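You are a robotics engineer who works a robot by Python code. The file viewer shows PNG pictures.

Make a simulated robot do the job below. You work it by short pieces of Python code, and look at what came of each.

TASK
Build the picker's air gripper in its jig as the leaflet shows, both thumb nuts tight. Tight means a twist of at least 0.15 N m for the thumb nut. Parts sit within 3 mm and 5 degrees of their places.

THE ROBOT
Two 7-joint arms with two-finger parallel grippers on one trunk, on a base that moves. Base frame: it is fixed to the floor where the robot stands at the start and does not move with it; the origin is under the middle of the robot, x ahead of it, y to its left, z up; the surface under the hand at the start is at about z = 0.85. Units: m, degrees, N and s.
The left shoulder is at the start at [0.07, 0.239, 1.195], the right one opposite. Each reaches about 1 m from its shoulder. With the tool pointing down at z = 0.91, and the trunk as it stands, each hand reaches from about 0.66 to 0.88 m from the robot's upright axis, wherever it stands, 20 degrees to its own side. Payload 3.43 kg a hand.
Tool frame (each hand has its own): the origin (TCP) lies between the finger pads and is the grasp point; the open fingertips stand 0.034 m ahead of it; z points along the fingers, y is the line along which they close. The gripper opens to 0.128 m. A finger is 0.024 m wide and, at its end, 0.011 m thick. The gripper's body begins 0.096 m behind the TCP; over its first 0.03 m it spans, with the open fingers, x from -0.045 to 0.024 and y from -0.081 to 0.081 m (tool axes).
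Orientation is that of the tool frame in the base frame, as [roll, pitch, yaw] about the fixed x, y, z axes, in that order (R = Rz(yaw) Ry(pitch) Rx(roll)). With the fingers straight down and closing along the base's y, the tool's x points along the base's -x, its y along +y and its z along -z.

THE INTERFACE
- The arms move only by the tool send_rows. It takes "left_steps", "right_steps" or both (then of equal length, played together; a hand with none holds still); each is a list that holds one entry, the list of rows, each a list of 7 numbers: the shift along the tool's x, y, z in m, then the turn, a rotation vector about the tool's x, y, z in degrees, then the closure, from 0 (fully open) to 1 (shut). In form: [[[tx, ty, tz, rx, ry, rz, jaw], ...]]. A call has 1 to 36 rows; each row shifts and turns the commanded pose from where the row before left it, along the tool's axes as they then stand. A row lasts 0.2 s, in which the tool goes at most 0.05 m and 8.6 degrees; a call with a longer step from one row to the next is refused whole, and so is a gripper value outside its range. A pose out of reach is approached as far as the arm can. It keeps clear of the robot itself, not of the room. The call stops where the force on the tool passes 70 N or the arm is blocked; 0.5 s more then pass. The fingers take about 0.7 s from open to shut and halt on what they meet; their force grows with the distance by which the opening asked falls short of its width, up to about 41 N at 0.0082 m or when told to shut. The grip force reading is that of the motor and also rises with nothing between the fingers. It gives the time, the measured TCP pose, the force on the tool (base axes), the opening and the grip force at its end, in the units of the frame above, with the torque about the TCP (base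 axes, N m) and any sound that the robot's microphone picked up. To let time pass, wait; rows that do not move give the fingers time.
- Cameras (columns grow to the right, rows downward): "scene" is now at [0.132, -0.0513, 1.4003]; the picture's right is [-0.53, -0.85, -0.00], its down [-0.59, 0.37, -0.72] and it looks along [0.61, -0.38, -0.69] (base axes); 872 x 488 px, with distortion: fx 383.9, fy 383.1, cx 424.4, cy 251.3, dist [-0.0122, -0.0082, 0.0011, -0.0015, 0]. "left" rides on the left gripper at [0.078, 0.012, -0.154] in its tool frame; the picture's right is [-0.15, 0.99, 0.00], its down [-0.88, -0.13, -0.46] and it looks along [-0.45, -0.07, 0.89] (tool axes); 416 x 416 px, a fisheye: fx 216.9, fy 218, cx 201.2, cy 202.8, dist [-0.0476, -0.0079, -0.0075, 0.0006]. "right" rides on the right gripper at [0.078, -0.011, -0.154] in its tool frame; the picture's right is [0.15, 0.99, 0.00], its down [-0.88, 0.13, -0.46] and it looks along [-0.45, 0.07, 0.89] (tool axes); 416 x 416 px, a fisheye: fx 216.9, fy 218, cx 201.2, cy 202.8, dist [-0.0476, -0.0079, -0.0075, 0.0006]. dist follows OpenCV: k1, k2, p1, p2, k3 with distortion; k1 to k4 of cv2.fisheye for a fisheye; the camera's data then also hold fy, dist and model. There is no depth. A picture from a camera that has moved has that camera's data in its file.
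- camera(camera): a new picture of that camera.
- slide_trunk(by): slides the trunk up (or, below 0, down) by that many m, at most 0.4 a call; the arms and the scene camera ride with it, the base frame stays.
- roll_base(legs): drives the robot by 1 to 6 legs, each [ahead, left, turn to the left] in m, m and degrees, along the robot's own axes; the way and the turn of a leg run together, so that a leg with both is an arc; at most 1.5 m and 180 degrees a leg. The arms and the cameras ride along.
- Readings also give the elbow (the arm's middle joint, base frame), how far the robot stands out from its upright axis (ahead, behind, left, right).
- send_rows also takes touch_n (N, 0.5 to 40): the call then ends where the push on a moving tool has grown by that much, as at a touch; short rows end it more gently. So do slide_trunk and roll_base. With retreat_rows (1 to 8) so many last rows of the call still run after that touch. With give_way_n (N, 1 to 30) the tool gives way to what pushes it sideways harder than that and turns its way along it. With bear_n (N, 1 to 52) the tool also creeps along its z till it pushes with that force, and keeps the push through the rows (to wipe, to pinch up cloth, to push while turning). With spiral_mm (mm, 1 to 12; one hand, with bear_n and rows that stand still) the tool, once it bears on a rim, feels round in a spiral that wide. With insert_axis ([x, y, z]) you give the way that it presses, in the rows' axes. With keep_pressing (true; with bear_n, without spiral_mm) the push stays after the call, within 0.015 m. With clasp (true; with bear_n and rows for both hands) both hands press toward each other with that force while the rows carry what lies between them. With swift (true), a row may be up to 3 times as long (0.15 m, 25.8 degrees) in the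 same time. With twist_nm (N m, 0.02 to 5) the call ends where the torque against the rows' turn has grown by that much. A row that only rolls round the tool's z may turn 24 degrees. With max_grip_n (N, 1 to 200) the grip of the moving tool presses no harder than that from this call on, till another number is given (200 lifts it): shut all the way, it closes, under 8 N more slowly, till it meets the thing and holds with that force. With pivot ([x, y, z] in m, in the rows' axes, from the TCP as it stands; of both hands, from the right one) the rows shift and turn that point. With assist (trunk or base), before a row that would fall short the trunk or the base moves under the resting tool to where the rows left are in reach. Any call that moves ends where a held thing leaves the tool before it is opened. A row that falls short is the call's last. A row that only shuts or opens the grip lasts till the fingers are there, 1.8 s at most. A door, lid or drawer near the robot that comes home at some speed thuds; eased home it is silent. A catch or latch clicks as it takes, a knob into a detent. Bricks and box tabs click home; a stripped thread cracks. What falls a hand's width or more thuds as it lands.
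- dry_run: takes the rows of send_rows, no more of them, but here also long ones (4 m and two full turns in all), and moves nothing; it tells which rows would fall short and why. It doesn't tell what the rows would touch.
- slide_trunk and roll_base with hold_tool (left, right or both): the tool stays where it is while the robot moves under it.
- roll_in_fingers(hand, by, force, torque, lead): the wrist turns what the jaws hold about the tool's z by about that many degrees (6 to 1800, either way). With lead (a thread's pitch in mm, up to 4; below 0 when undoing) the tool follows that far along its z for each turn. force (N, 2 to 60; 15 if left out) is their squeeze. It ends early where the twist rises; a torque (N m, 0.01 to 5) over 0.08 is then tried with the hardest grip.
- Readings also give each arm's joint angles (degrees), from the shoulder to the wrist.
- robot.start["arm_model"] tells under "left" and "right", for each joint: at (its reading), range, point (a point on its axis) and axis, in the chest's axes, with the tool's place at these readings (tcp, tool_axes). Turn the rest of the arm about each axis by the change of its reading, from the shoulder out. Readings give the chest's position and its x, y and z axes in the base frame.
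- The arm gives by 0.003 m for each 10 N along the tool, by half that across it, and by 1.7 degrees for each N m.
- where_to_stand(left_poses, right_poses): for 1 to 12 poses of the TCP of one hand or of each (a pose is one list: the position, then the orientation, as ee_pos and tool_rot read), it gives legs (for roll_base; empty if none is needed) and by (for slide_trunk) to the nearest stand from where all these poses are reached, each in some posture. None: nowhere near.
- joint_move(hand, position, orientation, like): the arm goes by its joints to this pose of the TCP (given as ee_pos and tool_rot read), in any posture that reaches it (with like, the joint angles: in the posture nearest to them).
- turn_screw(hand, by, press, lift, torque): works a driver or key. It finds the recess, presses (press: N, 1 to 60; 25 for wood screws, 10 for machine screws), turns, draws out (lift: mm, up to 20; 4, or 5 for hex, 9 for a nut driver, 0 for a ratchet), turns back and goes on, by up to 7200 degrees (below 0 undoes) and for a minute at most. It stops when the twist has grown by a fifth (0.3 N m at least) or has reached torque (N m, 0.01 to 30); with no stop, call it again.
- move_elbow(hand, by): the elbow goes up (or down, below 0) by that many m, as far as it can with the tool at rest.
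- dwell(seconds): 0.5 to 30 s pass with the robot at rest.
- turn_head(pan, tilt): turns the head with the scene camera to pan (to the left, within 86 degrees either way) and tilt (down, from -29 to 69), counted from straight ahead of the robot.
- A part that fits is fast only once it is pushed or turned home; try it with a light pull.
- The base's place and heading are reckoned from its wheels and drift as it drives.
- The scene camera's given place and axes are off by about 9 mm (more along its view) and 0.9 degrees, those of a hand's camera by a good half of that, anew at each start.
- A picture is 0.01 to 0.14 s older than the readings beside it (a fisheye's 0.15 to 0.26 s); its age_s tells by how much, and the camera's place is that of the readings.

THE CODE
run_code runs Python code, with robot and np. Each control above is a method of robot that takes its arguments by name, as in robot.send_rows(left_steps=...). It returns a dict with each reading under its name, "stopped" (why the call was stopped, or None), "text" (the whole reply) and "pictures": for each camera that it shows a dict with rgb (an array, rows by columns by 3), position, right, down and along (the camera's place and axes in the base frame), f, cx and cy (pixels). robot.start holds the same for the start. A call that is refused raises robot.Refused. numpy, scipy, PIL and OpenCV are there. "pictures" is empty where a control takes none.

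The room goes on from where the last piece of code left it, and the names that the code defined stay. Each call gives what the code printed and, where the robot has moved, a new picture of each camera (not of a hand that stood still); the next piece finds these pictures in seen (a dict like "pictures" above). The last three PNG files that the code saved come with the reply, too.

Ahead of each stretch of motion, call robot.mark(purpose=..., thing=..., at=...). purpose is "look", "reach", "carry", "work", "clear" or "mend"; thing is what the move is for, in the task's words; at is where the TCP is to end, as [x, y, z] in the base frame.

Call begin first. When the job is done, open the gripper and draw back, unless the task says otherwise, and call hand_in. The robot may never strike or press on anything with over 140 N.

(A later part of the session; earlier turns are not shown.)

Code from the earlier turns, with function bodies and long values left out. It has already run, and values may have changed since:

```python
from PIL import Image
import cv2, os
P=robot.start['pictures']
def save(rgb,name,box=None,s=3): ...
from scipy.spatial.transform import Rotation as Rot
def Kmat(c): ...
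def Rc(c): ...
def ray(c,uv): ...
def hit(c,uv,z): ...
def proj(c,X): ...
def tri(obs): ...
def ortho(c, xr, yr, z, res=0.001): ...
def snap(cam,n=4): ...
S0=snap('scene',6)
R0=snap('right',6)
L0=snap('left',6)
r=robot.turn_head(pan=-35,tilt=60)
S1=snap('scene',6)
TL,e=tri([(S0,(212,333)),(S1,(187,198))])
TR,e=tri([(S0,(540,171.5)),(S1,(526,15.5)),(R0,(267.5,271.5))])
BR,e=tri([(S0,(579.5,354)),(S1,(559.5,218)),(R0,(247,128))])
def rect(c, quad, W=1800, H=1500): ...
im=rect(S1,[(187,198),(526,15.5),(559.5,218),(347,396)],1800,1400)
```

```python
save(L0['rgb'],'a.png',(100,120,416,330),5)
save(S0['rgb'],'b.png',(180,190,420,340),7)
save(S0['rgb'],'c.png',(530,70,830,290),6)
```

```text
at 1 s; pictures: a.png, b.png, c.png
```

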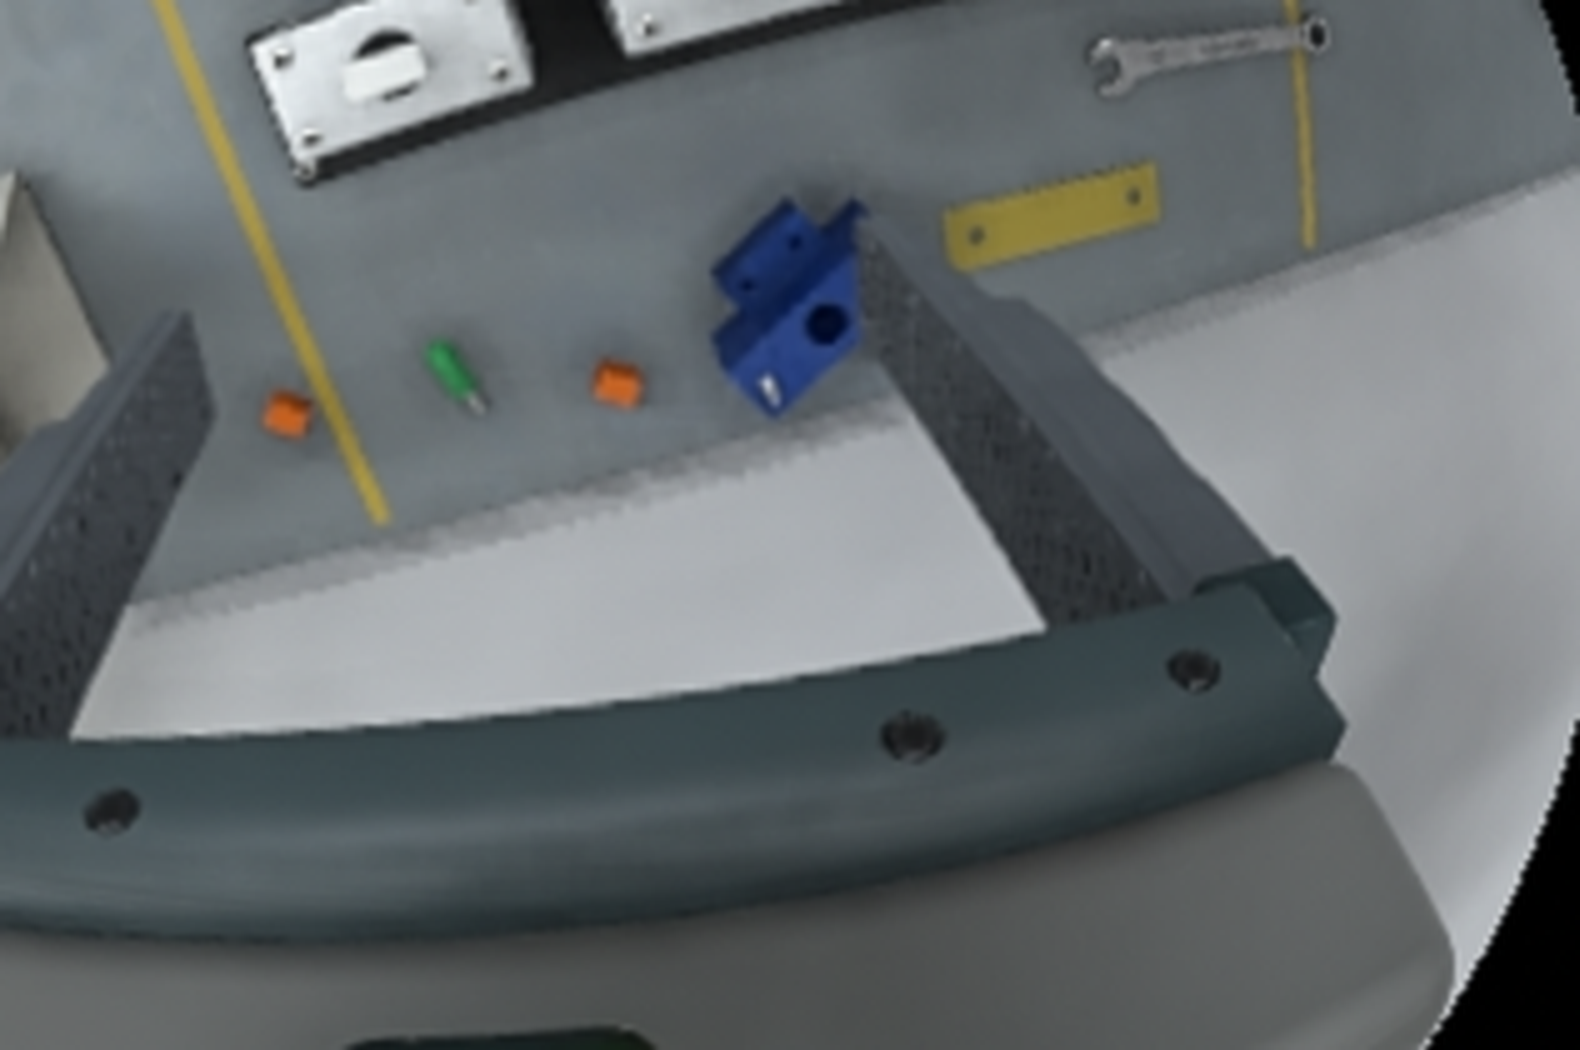

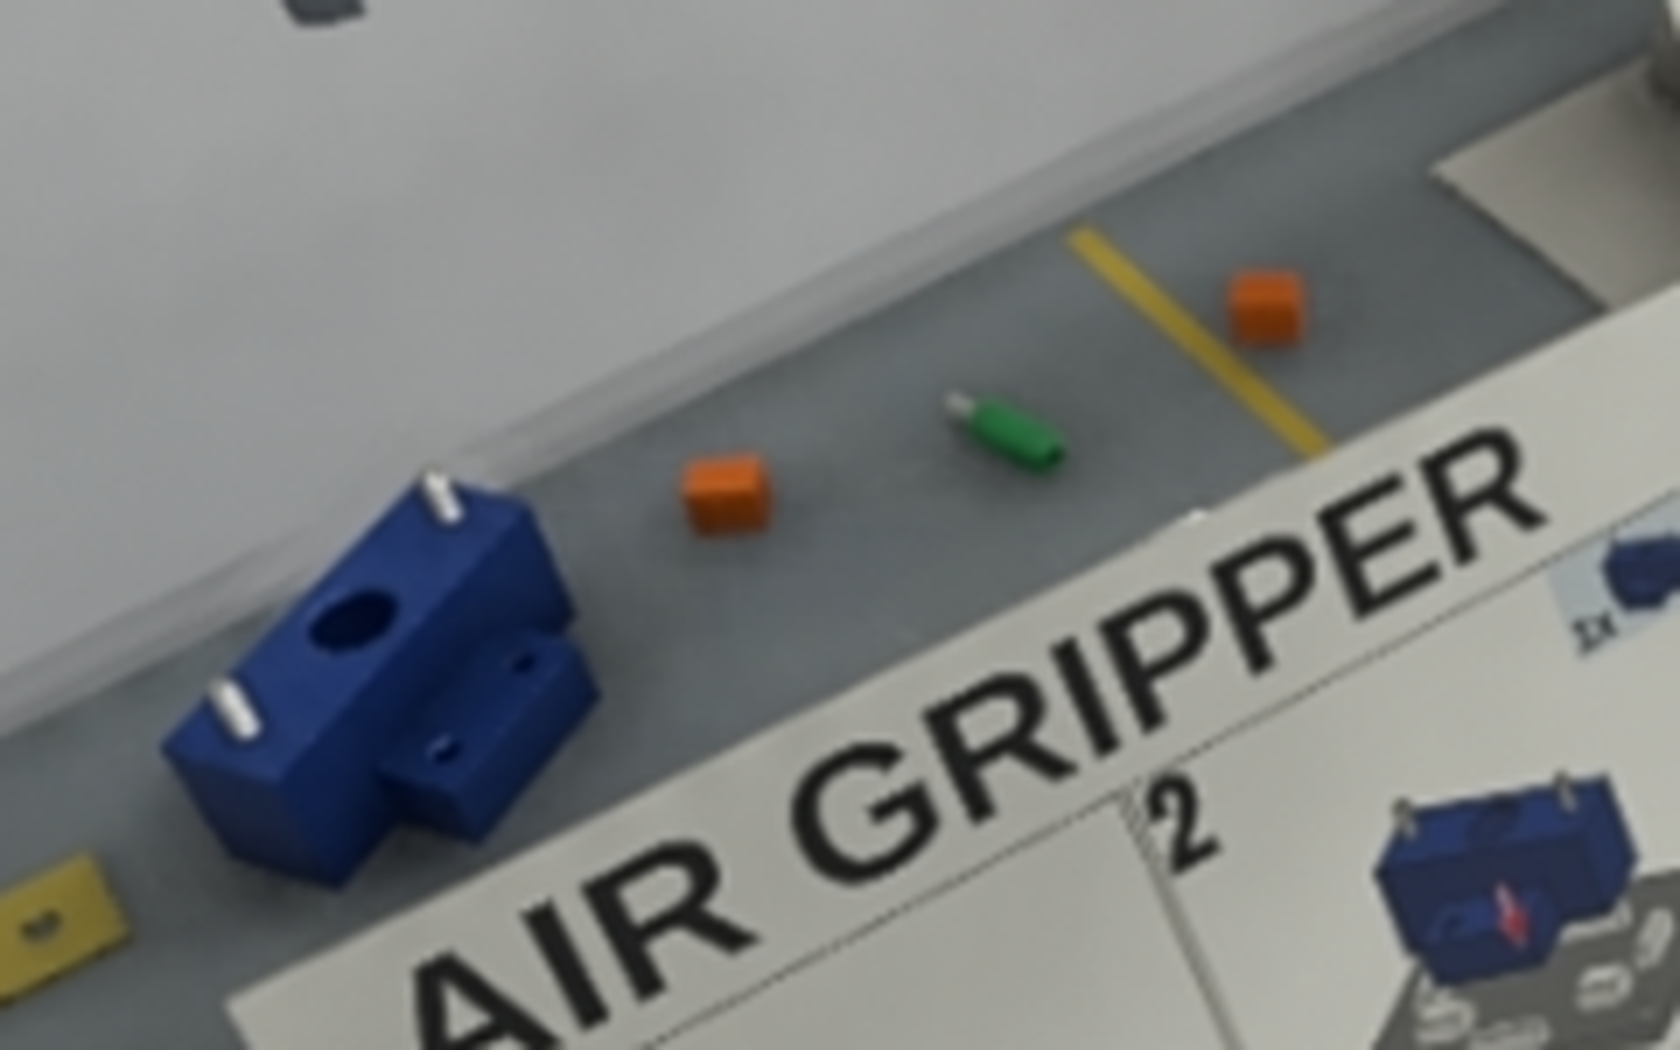

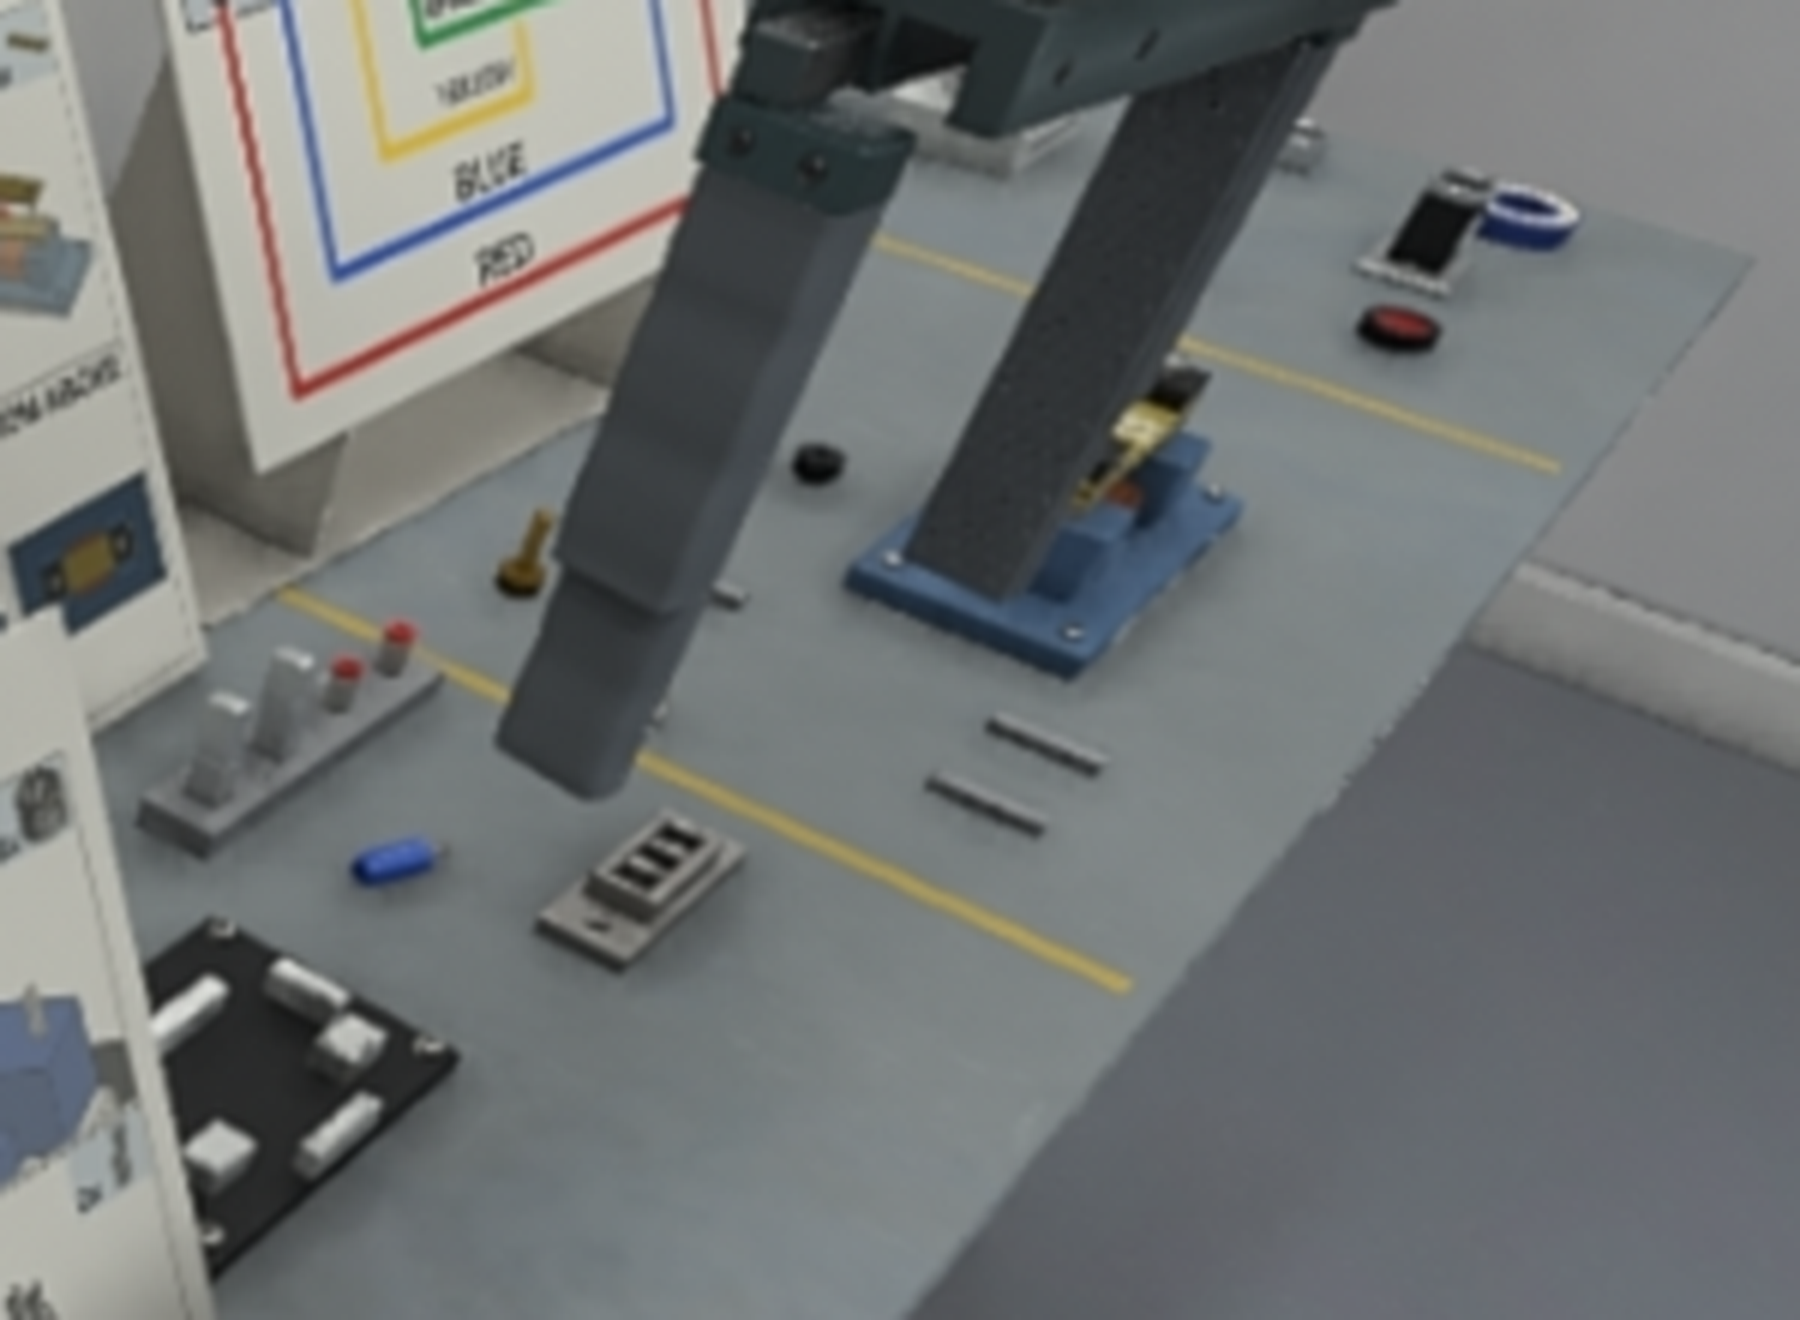

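```python
def cr(u,v,box,s): return (box[0]+(u+0.5)/s-0.5, box[1]+(v+0.5)/s-0.5)
bL=(100,120);bS=(180,190)
print('table back edge L0',hit(L0,[cr(130,600,bL,5),cr(880,398,bL,5),cr(1100,338,bL,5),cr(1575,163,bL,5)],0.85))
print('band top L0',hit(L0,[cr(135,632,bL,5),cr(890,428,bL,5),cr(1110,358,bL,5),cr(1575,178,bL,5)],0.85))
print('table back edge S0',hit(S0,[cr(0,735,bS,7),cr(540,470,bS,7),cr(1500,3,bS,7)],0.85))
print('band top S0',hit(S0,[cr(0,680,bS,7),cr(520,420,bS,7),cr(1390,0,bS,7)],0.85))
print('stud top',tri([(L0,cr(772,400,bL,5)),(S0,cr(432,478,bS,7))]))
print('bore',tri([(L0,cr(826,323,bL,5)),(S0,cr(353,621,bS,7))]))
print('port1',tri([(L0,cr(748,285,bL,5)),(S0,cr(521,663,bS,7))]))
print('port2',tri([(L0,cr(795,242,bL,5)),(S0,cr(443,750,bS,7))]))
print('pad1',tri([(L0,cr(618,384,bL,5)),(S0,cr(726,495,bS,7))]))
print('pad2',tri([(L0,cr(287,415,bL,5)),(S0,cr(1266,310,bS,7))]))
print('tape end',tri([(L0,cr(381,523,bL,5)),(S0,cr(1077,233,bS,7))]))
AM=robot.start['arm_model']
def fk(side,q):
    m=AM[side];T=np.eye(4);pts=[];axs=[]
    for i in range(7):
        a=np.array(m['axis'][i]);a/=np.linalg.norm(a);p=np.array(m['point'][i])
        pts.append(T[:3,:3]@p+T[:3,3]);axs.append(T[:3,:3]@a)
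        Ri=Rot.from_rotvec(a*np.radians(q[i]-m['at'][i])).as_matrix()
        Ti=np.eye(4);Ti[:3,:3]=Ri;Ti[:3,3]=p-Ri@p
        T=T@Ti
    return T[:3,:3]@np.array(m['tcp'])+T[:3,3],T[:3,:3]@np.array(m['tool_axes']).T,np.array(pts),np.array(axs)
for s in('left','right'):
    p,R,pts,ax=fk(s,AM[s]['at']);print(p,np.linalg.norm(np.diff(pts,axis=0),axis=1))
def pose(p,yaw): return list(p)+[180,0,180+yaw]
print(robot.where_to_stand(left_poses=[pose((0.70,0,0.89),45),pose((0.73,-0.085,0.88),0),pose((0.73,-0.25,0.88),0),pose((0.47,-0.57,0.9),9)],right_poses=[pose((0.47,-0.57,0.9),9),pose((0.41,-0.455,0.88),99),pose((0.62,-1.13,0.88),9),pose((0.63,-0.94,0.88),9),pose((0.46,-0.79,0.88),99),pose((0.47,-0.57,1.05),9)])['text'])
```

```text
table back edge L0 [[ 0.828  -0.3725  0.85  ]
 [ 0.7609  0.0472  0.85  ]
 [ 0.7435  0.1788  0.85  ]
 [ 0.6472  0.7108  0.85  ]]
band top L0 [[ 0.8509 -0.3776  0.85  ]
 [ 0.7791  0.0531  0.85  ]
 [ 0.7563  0.187   0.85  ]
 [ 0.6597  0.7129  0.85  ]]
table back edge S0 [[ 0.7573  0.096   0.85  ]
 [ 0.7828 -0.0522  0.85  ]
 [ 0.8423 -0.4015  0.85  ]]
band top S0 [[ 0.7782  0.0934  0.85  ]
 [ 0.8073 -0.0526  0.85  ]
 [ 0.8644 -0.3692  0.85  ]]
stud top (array([ 0.7186, -0.0258,  0.9151]), [array([-0.9, -0.2]), array([-1.2, -0. ])])
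bore (array([0.6917, 0.003 , 0.9027]), [array([-0.7, -0.2]), array([-1., -0.])])
port1 (array([ 0.6784, -0.0276,  0.8811]), [array([-1.1, -0.2]), array([-1.4,  0.1])])
port2 (array([ 0.662 , -0.004 ,  0.8785]), [array([-0.9, -0.2]), array([-1.2,  0. ])])
pad1 (array([ 0.7237, -0.0905,  0.8693]), [array([-1.4, -0.2]), array([-1.8,  0.2])])
pad2 (array([ 0.7203, -0.2512,  0.8635]), [array([-2. ,  0.2]), array([-2.1,  1. ])])
tape end (array([ 0.7882, -0.218 ,  0.8609]), [array([-1.8,  0.1]), array([-1.9,  0.7])])
[ 0.5754 -0.1131 -0.0218] [0.0762 0.1286 0.3016 0.1126 0.2289 0.055 ]
[ 0.328  -0.5075 -0.0324] [0.0761 0.1285 0.3017 0.1125 0.2289 0.055 ]
legs: [[0.0, -0.6, 0.0]]
by: 0.0
at 1 s; pictures: scene
```

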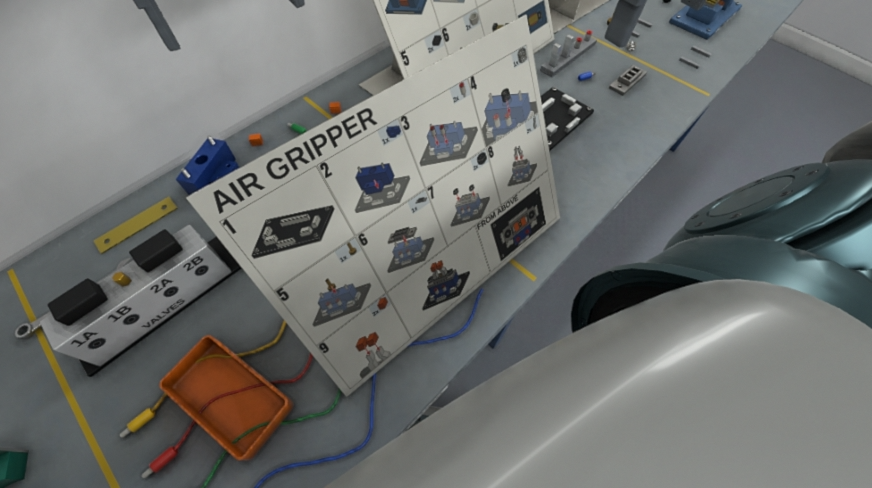

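```python
TH=8.9
Uv=np.array([np.cos(np.radians(TH)),np.sin(np.radians(TH)),0]);Vv=np.array([-Uv[1],Uv[0],0]);Zv=np.array([0,0,1.])
def Rdown(yaw): return Rot.from_euler('xyz',[180,0,180+yaw],degrees=True).as_matrix()
def Rof(e): return Rot.from_euler('xyz',e,degrees=True).as_matrix()
def eul(R): return Rot.from_matrix(R).as_euler('xyz',degrees=True)
ST={'r':r}
def cur(side):
    r=ST['r'];return np.array(r[side+'_ee_pos']),Rof(r[side+'_tool_rot'])
from scipy.spatial.transform import Slerp
from scipy.interpolate import PchipInterpolator
def rows_from(p0,R0,poses,jaws):
    out=[];p,R=p0,R0
    for (p1,R1),j in zip(poses,jaws):
        t=R.T@(p1-p);rv=Rot.from_matrix(R.T@R1).as_rotvec(degrees=True)
        out.append([float(x) for x in (*t,*rv,j)]);p,R=p1,R1
    return out
p0,R0_=cur('left')
rows=rows_from(p0,R0_,[(np.array([0.68,-0.005,1.02]),Rdown(43)),(np.array([0.692,0.003,0.904]),Rdown(43))],[0,0])
d=robot.dry_run(left_steps=[rows]);print(d['text']);print(d.keys())
print('legs',hit(S1,(491,348),0),hit(S1,(673,152),0))
```

```text
every row is in reach
dict_keys(['stopped', 'text', 'every row is in reach', 'pictures'])
legs [ 0.2915 -0.4642  0.    ] [ 0.5191 -1.8263  0.    ]
at 1 s; pictures: scene
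```

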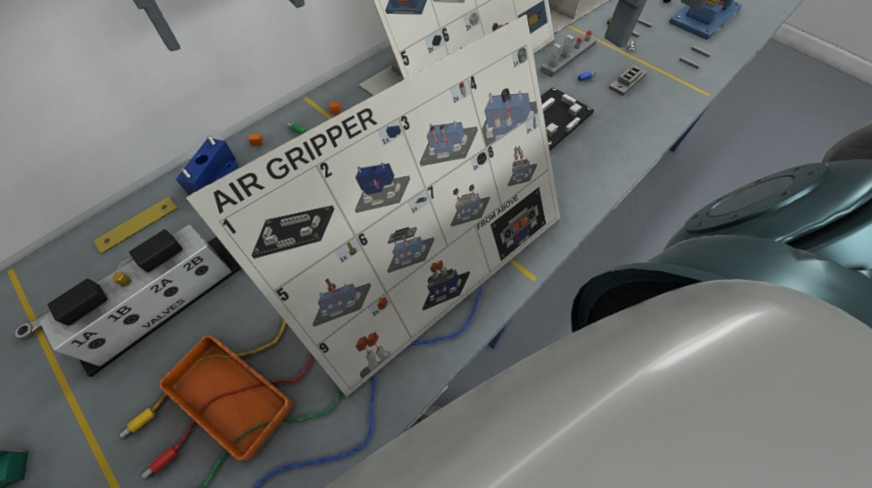

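```python
save(R0['rgb'],'a.png',(180,0,416,160),6)
save(S1['rgb'],'b.png',(380,100,780,460),4)
Image.fromarray(ortho(R0,(-0.6,0.6),(-1.4,0.6),0.25,0.002)).save('c.png')
```

```text
at 1 s; pictures: a.png, b.png, c.png
```

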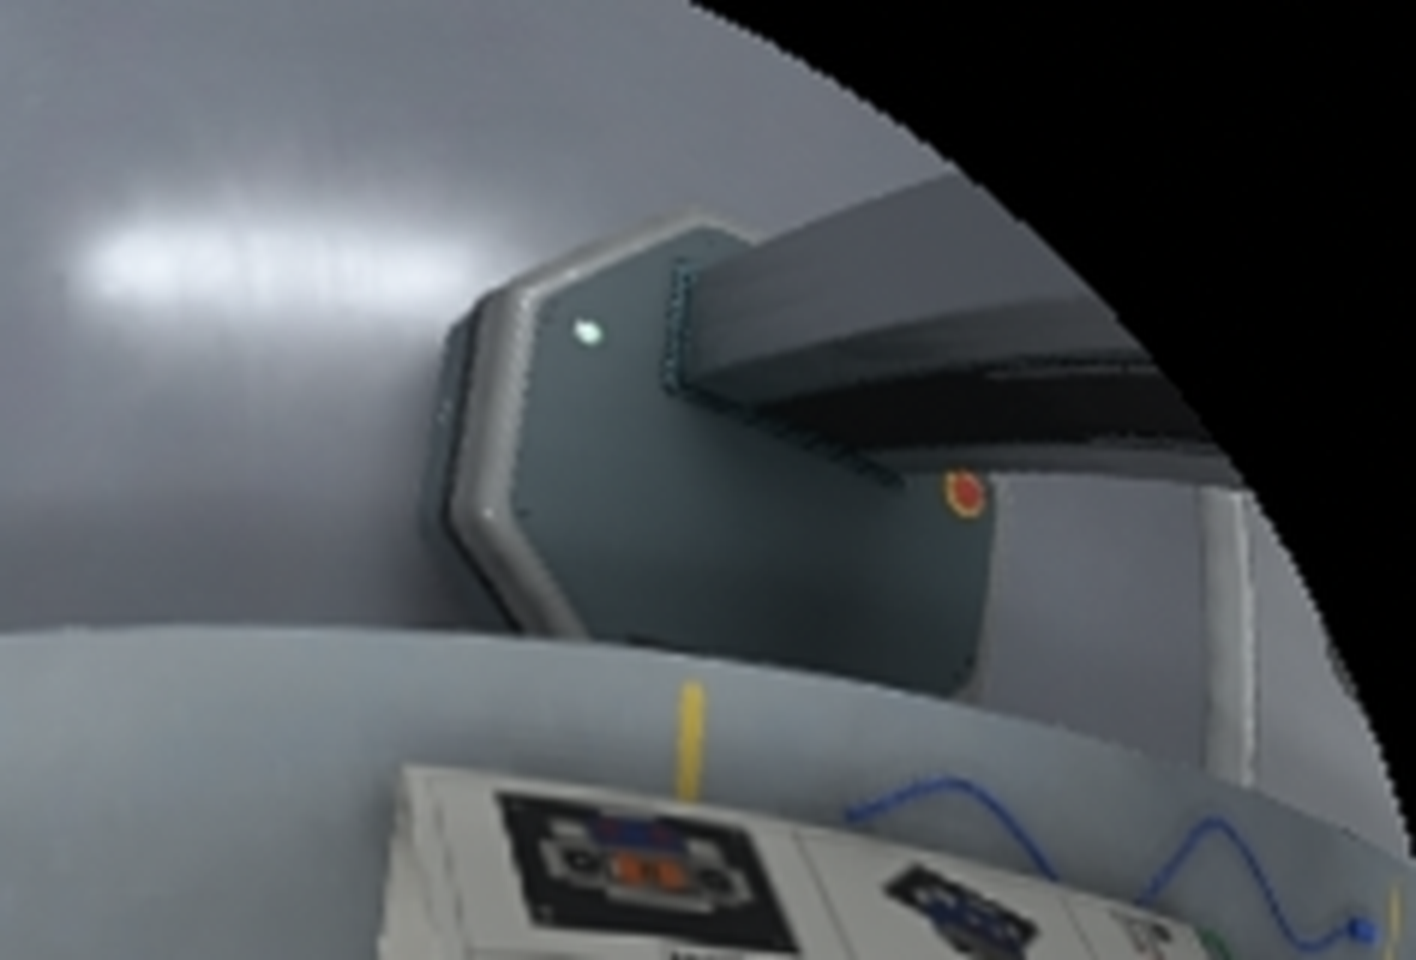

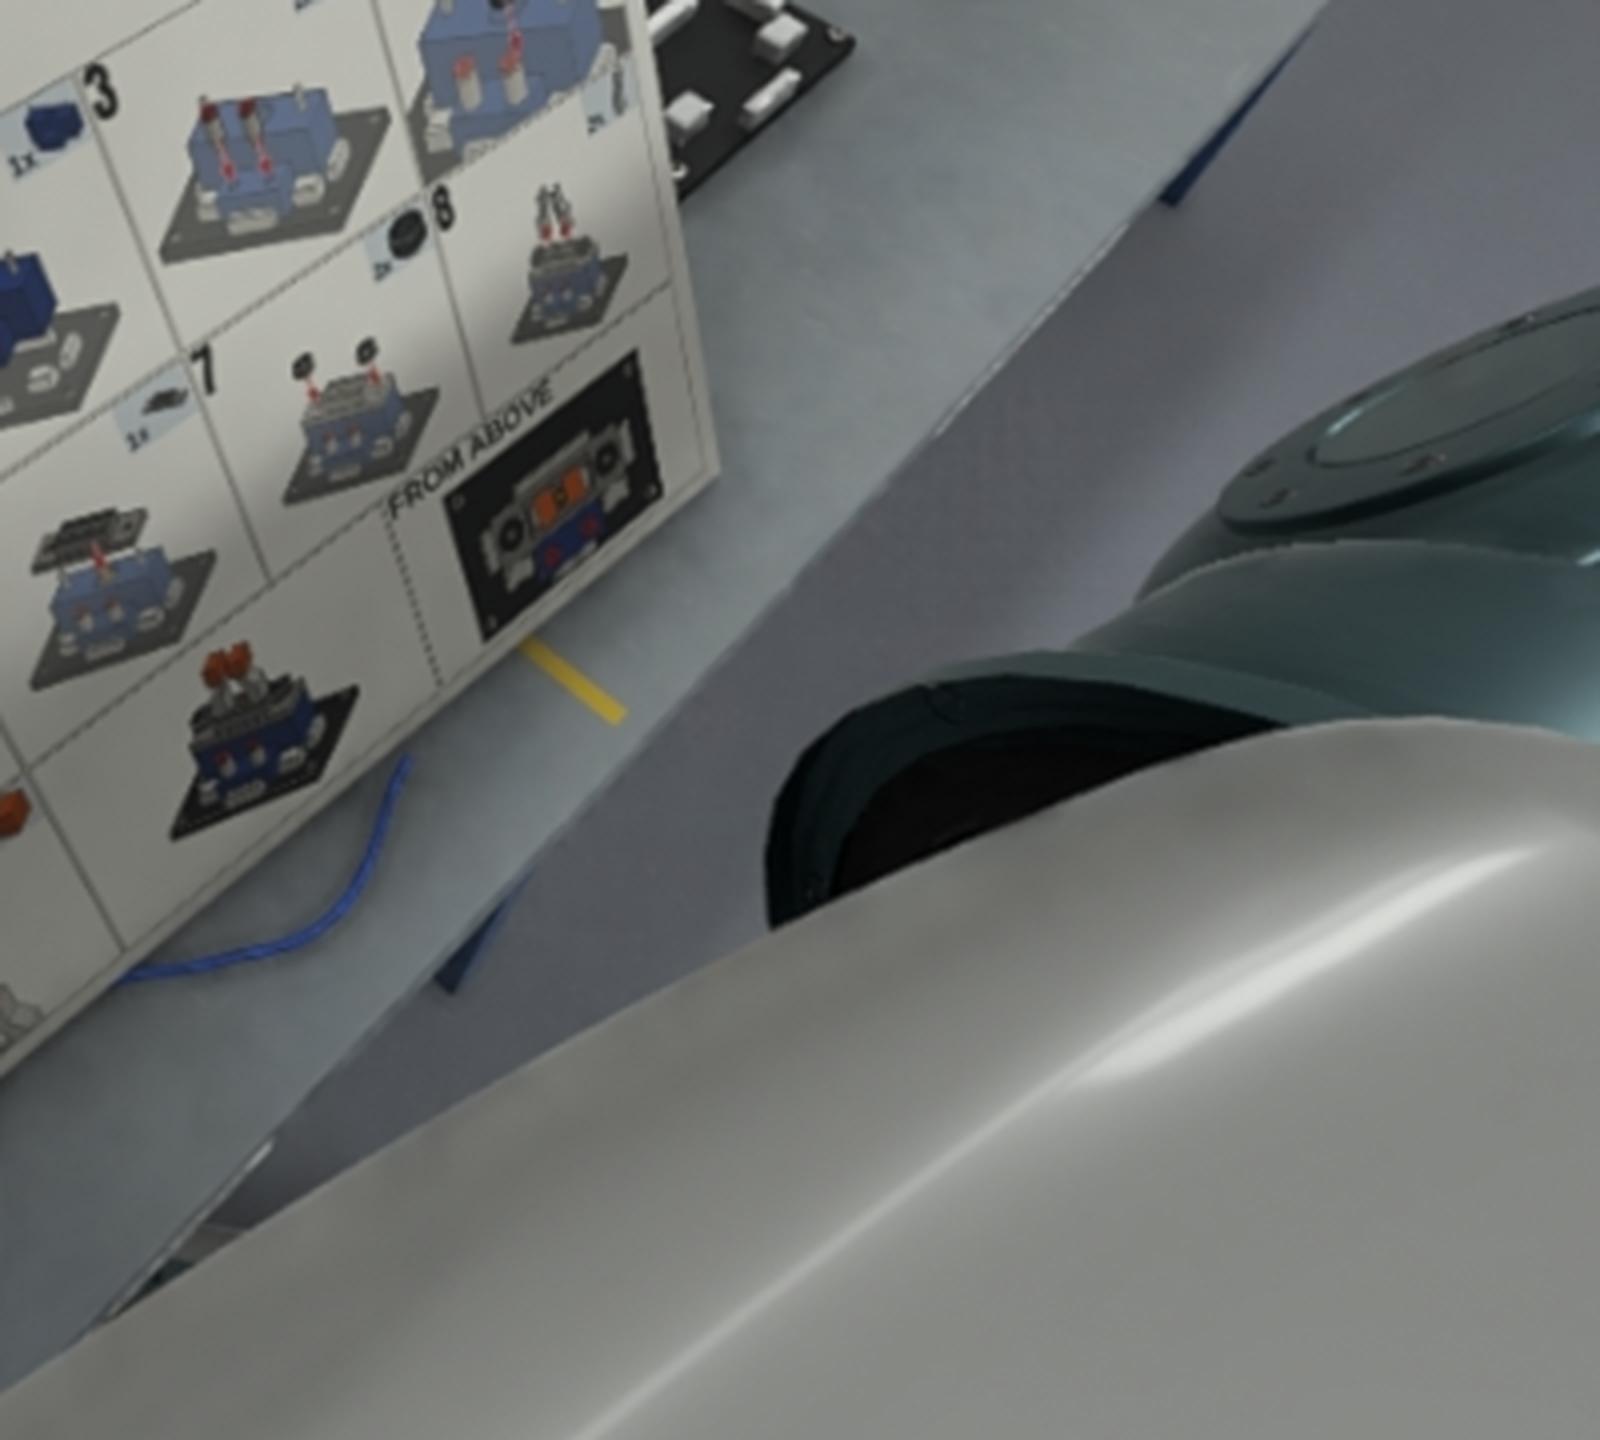

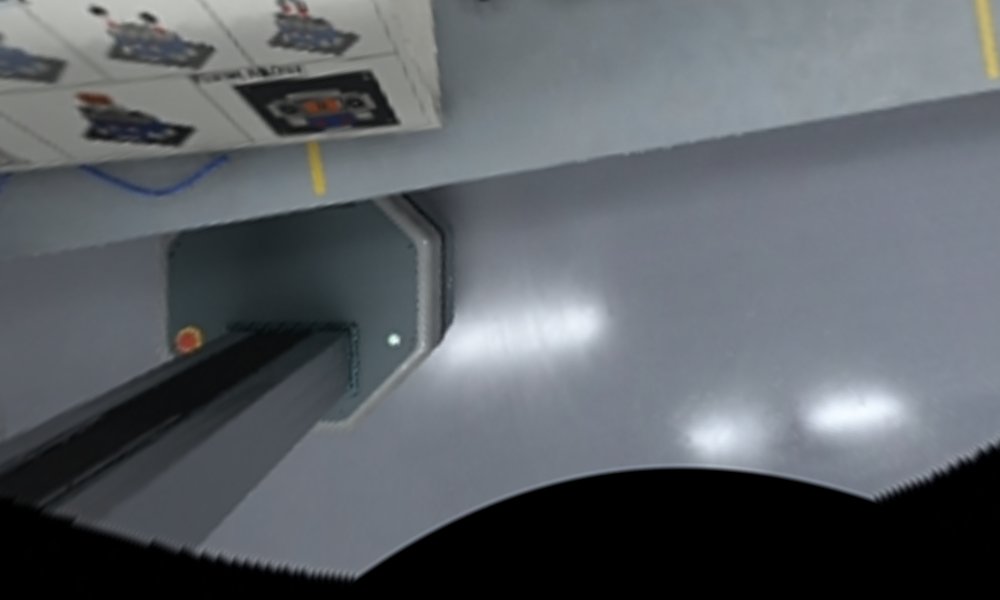

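```python
from PIL import ImageDraw
def attach(c,r,side):
    c=dict(c);c['tp']=np.array(r[side+'_ee_pos']);c['tR']=Rof(r[side+'_tool_rot']);c['side']=side;c['gap']=r[side+'_finger_gap'];return c
L0=attach(L0,robot.start,'left');R0=attach(R0,robot.start,'right')
for c in(L0,R0):
    print(c['tR'].T@(c['position']-c['tp']),'\n',(c['tR'].T@Rc(c)).T)
def show(c,box,s,lines=(),pts=(),name='a.png',gamma=1.0,grid=0):
    rgb=np.asarray(c['rgb']).astype(float)
    rgb=(255*(rgb/255)**gamma).astype(np.uint8)
    im=Image.fromarray(rgb).crop(box);im=im.resize((int(im.width*s),int(im.height*s)),Image.BICUBIC)
    d=ImageDraw.Draw(im)
    f=lambda u:((u[0]-box[0]+0.5)*s-0.5,(u[1]-box[1]+0.5)*s-0.5)
    for L in lines:
        col=(255,0,255)
        if isinstance(L,tuple): L,col=L
        L=np.array(L);Q=np.vstack([np.linspace(L[i],L[i+1],8 if len(L)<12 else 2) for i in range(len(L)-1)])
        d.line([f(u) for u in proj(c,Q)],fill=col,width=1)
    for X in pts:
        x,y=f(proj(c,X) if len(X)==3 else X);d.line([x-5,y,x+5,y],fill=(0,255,0));d.line([x,y-5,x,y+5],fill=(0,255,0))
    if grid:
        for u in range(-(-box[0]//grid)*grid,box[2],grid):
            x=f((u,0))[0];d.line([x,0,x,8],fill=(255,255,0));d.text((x+2,8),str(u),fill=(255,255,0))
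        for v in range(-(-box[1]//grid)*grid,box[3],grid):
            y=f((0,v))[1];d.line([0,y,8,y],fill=(255,255,0));d.text((10,y-4),str(v),fill=(255,255,0))
    if name: im.save(name)
    return im
def fingerlines(c):
    out=[]
    for sg in(1,-1):
        y=sg*c['gap']/2;y2=y+sg*0.011
        for L in([[0.012,y,-0.06],[0.012,y,0.034],[-0.012,y,0.034],[-0.012,y,-0.06]],[[0.012,y,0.034],[0.012,y2,0.034],[0.012,y2,0.0]]):
            out.append(np.array(L)@c['tR'].T+c['tp'])
    return out
def hstack(ims,name):
    W=sum(i.width for i in ims);H=max(i.height for i in ims);o=Image.new('RGB',(W,H));x=0
    for i in ims:o.paste(i,(x,0));x+=i.width
    o.save(name)
hstack([show(L0,(80,165,160,265),10,fingerlines(L0),name=None,grid=10),show(L0,(255,150,335,250),10,fingerlines(L0),name=None,grid=10)],'a.png')
hstack([show(R0,(75,160,155,260),10,fingerlines(R0),name=None,grid=10),show(R0,(250,175,330,275),10,fingerlines(R0),name=None,grid=10)],'b.png')
```

```text
[ 0.0789  0.0109 -0.1552] 
 [[-0.1432  0.9898 -0.0013]
 [-0.8797 -0.1279 -0.4579]
 [-0.4533 -0.0645  0.889 ]]
[ 0.0776 -0.0098 -0.1532] 
 [[ 0.1465  0.9892  0.001 ]
 [-0.8799  0.1307 -0.4569]
 [-0.4521  0.066   0.8895]]
at 1 s; pictures: a.png, b.png
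```

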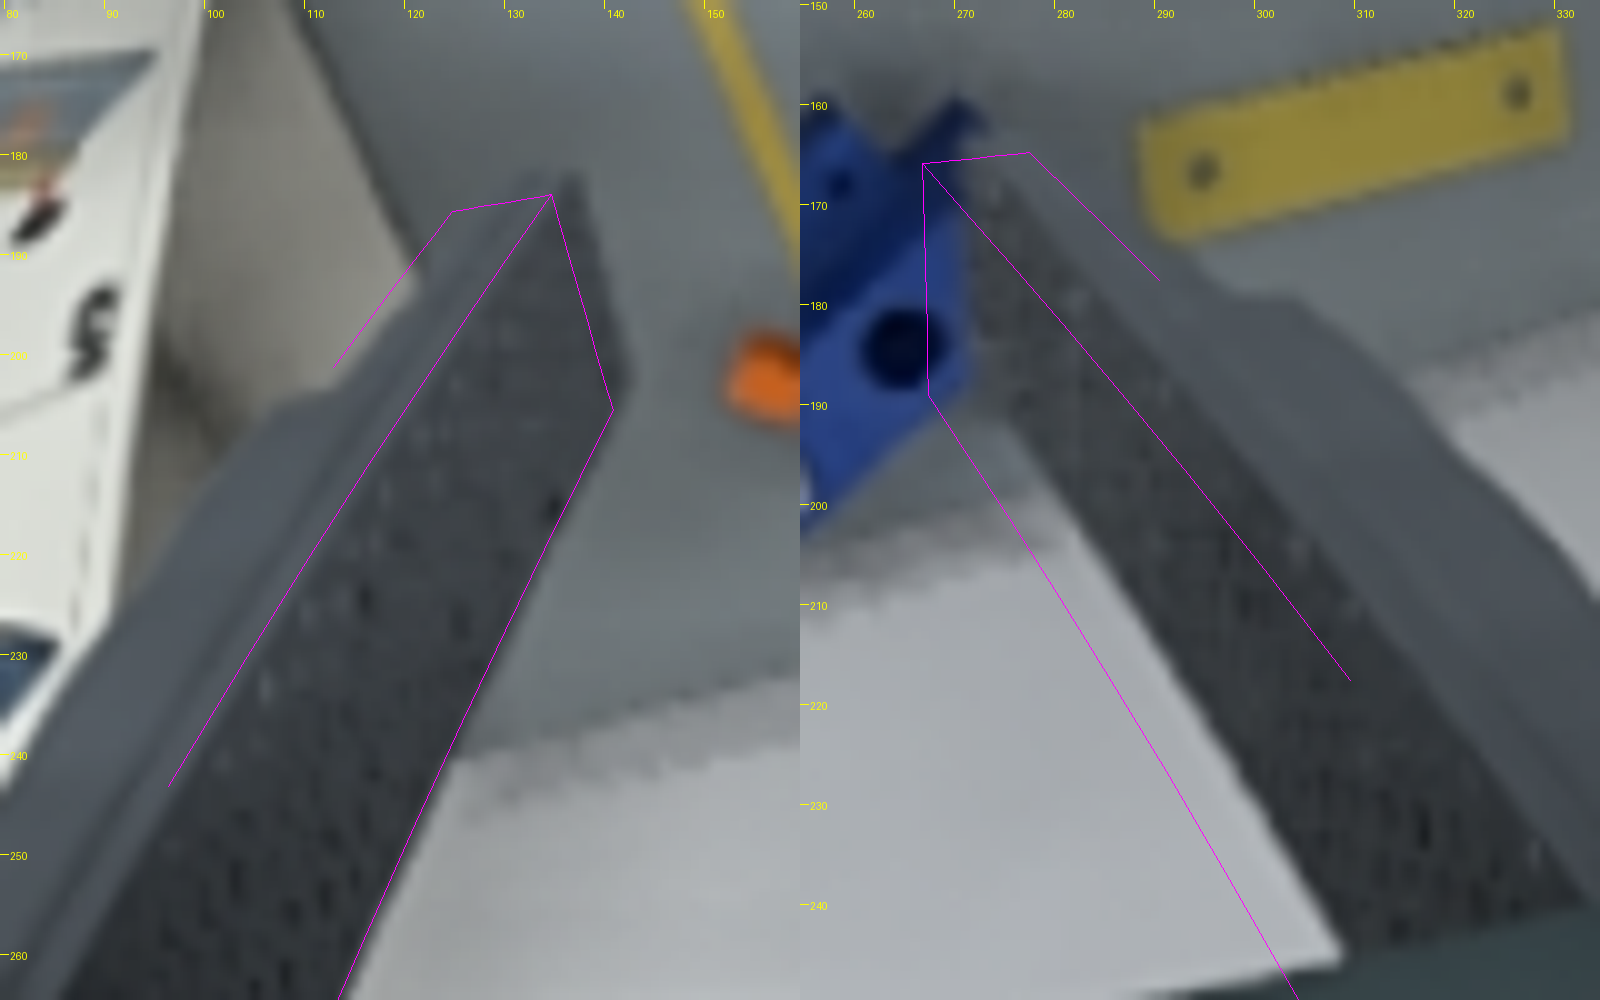

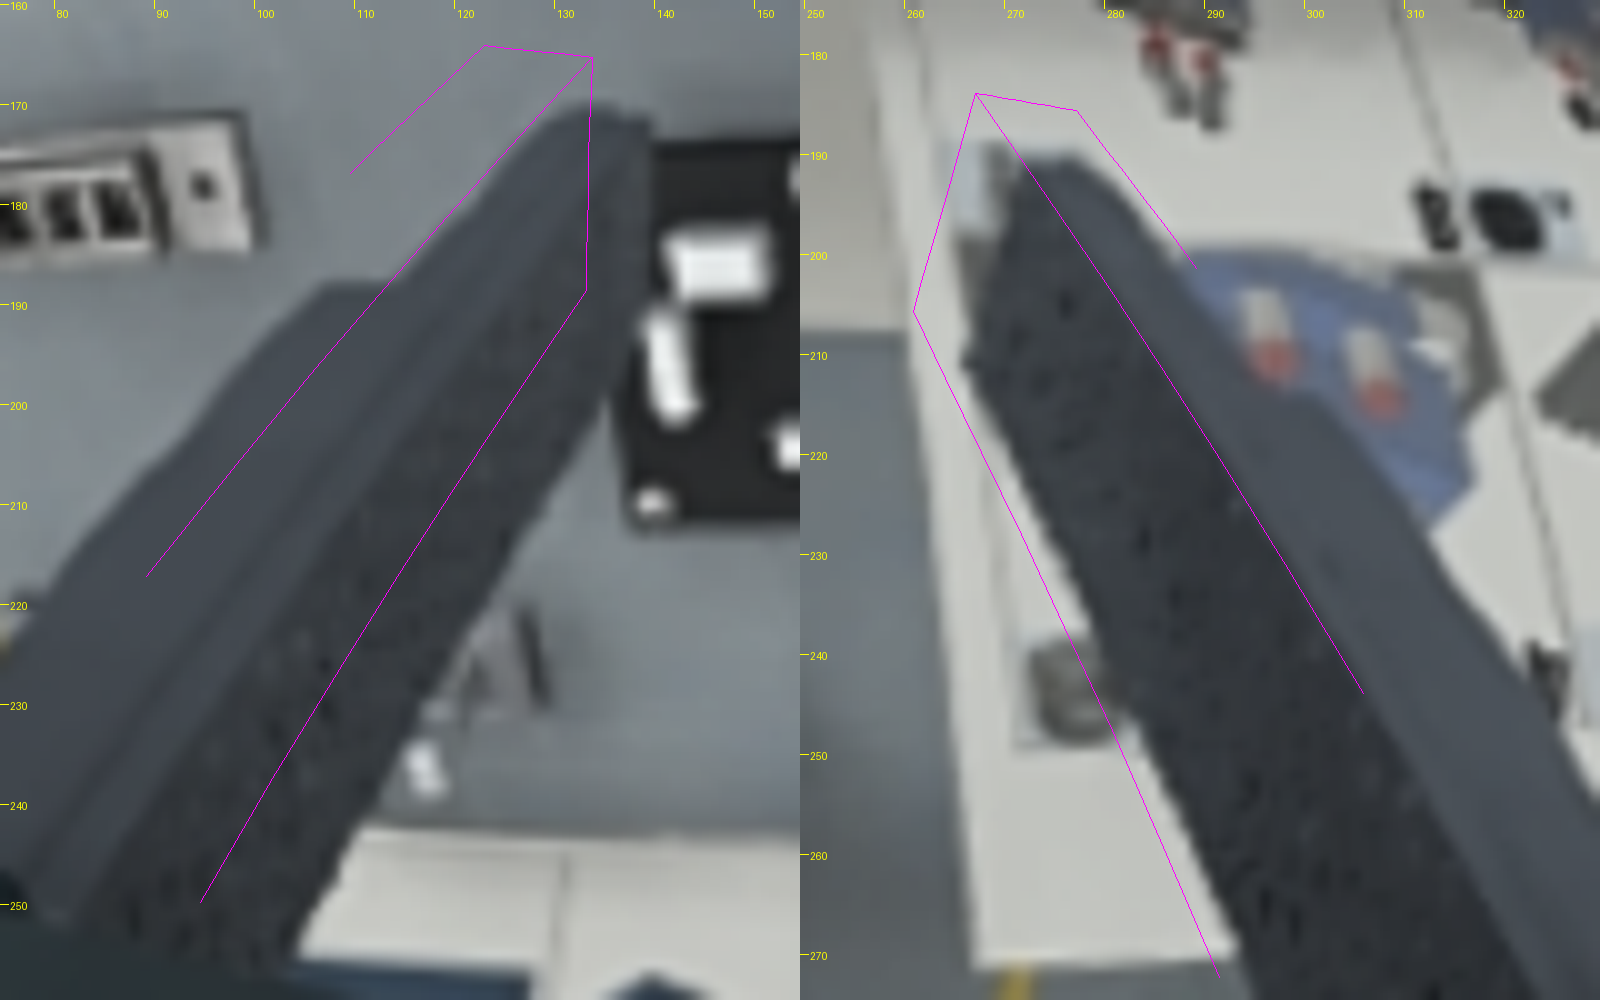

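```python
from scipy.optimize import least_squares
from scipy.ndimage import map_coordinates, gaussian_filter1d
rr=robot.camera(camera='left');print([k for k in rr.keys()]);
c=rr['pictures']['left'];print(c['position'],L0['position'])
rr2=robot.camera(camera='right');print(rr2['pictures']['right']['position'],R0['position'])
for s,c in(('left',L0),('right',R0)):
    c=attach(c,ST['r'],s);print(c['tR'].T@(c['position']-c['tp']),'\n',(c['tR'].T@Rc(c)).T)
    c=attach(P[s],robot.start,s);print(c['tR'].T@(c['position']-c['tp']),'\n',(c['tR'].T@Rc(c)).T)
```

```text
['stopped', 'text', 'taken', 'pictures']
[ 0.5041 -0.1082  1.3231] [ 0.5043 -0.1078  1.323 ]
[ 0.2575 -0.5239  1.31  ] [ 0.2578 -0.5236  1.3102]
[ 0.0785  0.0111 -0.1552] 
 [[-0.1432  0.9898 -0.0013]
 [-0.8797 -0.1279 -0.4579]
 [-0.4533 -0.0645  0.889 ]]
[ 0.0789  0.0109 -0.1552] 
 [[-0.1432  0.9898 -0.0013]
 [-0.8797 -0.1279 -0.4579]
 [-0.4533 -0.0645  0.889 ]]
[ 0.0772 -0.0097 -0.1534] 
 [[ 0.1465  0.9892  0.001 ]
 [-0.8799  0.1307 -0.4569]
 [-0.4521  0.066   0.8895]]
[ 0.0776 -0.0098 -0.1532] 
 [[ 0.1465  0.9892  0.001 ]
 [-0.8799  0.1307 -0.4569]
 [-0.4521  0.066   0.8895]]
at 1 s; pictures: none, as the robot has not moved
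```

```python
NOM={}
for s,sg in(('left',1),('right',-1)):
    A=np.array([[-0.145*sg,0.9894,0.0],[-0.8798,-0.129*sg,-0.4574],[-0.4526,-0.0663*sg,0.8892]]).T
    U_,_,Vt=np.linalg.svd(A);NOM[s]=(np.array([0.078,0.012 if s=='left' else -0.011,-0.154]),U_@Vt)
CAL={'left':np.zeros(6),'right':np.zeros(6)}
def mount(side,x=None):
    x=CAL[side] if x is None else x
    t,R=NOM[side];return t+x[:3]*1e-3,Rot.from_rotvec(np.radians(x[3:6])).as_matrix()@R
def withpose(c,p,R):
    c=dict(c);c['position']=p;c['right'],c['down'],c['along']=R.T;return c
def toolcam(c,x=None): return withpose(c,*mount(c['side'],x))
def wcam(c,x=None):
    t,R=mount(c['side'],x);return withpose(c,c['tp']+c['tR']@t,c['tR']@R)
def edgepts(c,A,B,n=12,rad=3.0,sign=0,chan=None):
    img=np.asarray(c['rgb'],float);g=img.mean(2) if chan is None else img@np.array(chan,float)
    out=[]
    for t in np.linspace(0,1,n):
        X=np.array(A)*(1-t)+np.array(B)*t
        u=proj(c,X);tv=proj(c,X+(np.array(B)-A)*1e-3)-u;tv/=np.linalg.norm(tv);nv=np.array([-tv[1],tv[0]])
        s=np.arange(-rad-1,rad+1.01,0.1)
        pr=np.mean([map_coordinates(g,[(u[1]+s*nv[1]+k*tv[1]),(u[0]+s*nv[0]+k*tv[0])],order=3,prefilter=True) for k in(-1,0,1)],0)
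        d=gaussian_filter1d(pr,5,order=1)*10
        dd=np.abs(d) if sign==0 else d*sign
        dd[:10]=0;dd[-10:]=0
        i=np.argmax(dd);out.append((*(u+s[i]*nv),dd[i]))
    return np.array(out)
# first guess from corners
man={'left':[((137.3,182.0),(1,-1)),((142.8,202.5),(-1,-1)),((271.8,165.5),(1,1)),((271.8,187),(-1,1))],
     'right':[((139.7,171.3),(1,-1)),((139.0,193.5),(-1,-1)),((271.0,190.5),(1,1)),((265.6,210.5),(-1,1))]}
for s,c in(('left',L0),('right',R0)):
    def f(x):
        tc=toolcam(c,x)
        return np.r_[np.concatenate([proj(tc,[sx*0.0115,sy*0.064,0.034])-uv for uv,(sx,sy) in man[s]])/0.7,x[:3]/3,x[3:]/0.3]
    o=least_squares(f,np.zeros(6));CAL[s]=o.x;print(s,o.x,o.fun[:8]*0.7)
FE={}
for s,c in(('left',L0),('right',R0)):
    tc=toolcam(c);FE[s]=[];pts=[]
    for sy in(1,-1):
        y=sy*0.064
        for kind,A,B,n in(('far',[-0.0115,y,0.028],[-0.0115,y,-0.035],14),('near',[0.0115,y,0.02],[0.0115,y,-0.07],14),('tip',[-0.008,y,0.034],[0.008,y,0.034],6)):
            e=edgepts(tc,A,B,n,2.0,chan=(0,0,1) if kind=='near' else None)
            for q in e:
                if q[2]>(1.5 if kind=='near' else 5): FE[s].append((kind,sy,q[:2]));pts.append(q[:2])
    show(tc,(70,150,340,280),6.5,pts=pts,name='a.png' if s=='left' else 'b.png',gamma=0.6)
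```

```text
left [-1.5146 -4.0652  1.1568  0.2727 -0.0598 -0.2962] [ 0.0195  0.0884  0.3106  0.7723 -0.4235 -0.8666 -0.0665  0.1316]
right [ 4.2257 -4.3779  0.6425  0.2088  0.1486 -0.0589] [-0.0989  0.1462 -0.1282  0.0627  0.3835 -0.4576 -0.3599 -0.0132]
at 1 s; pictures: a.png, b.png
```

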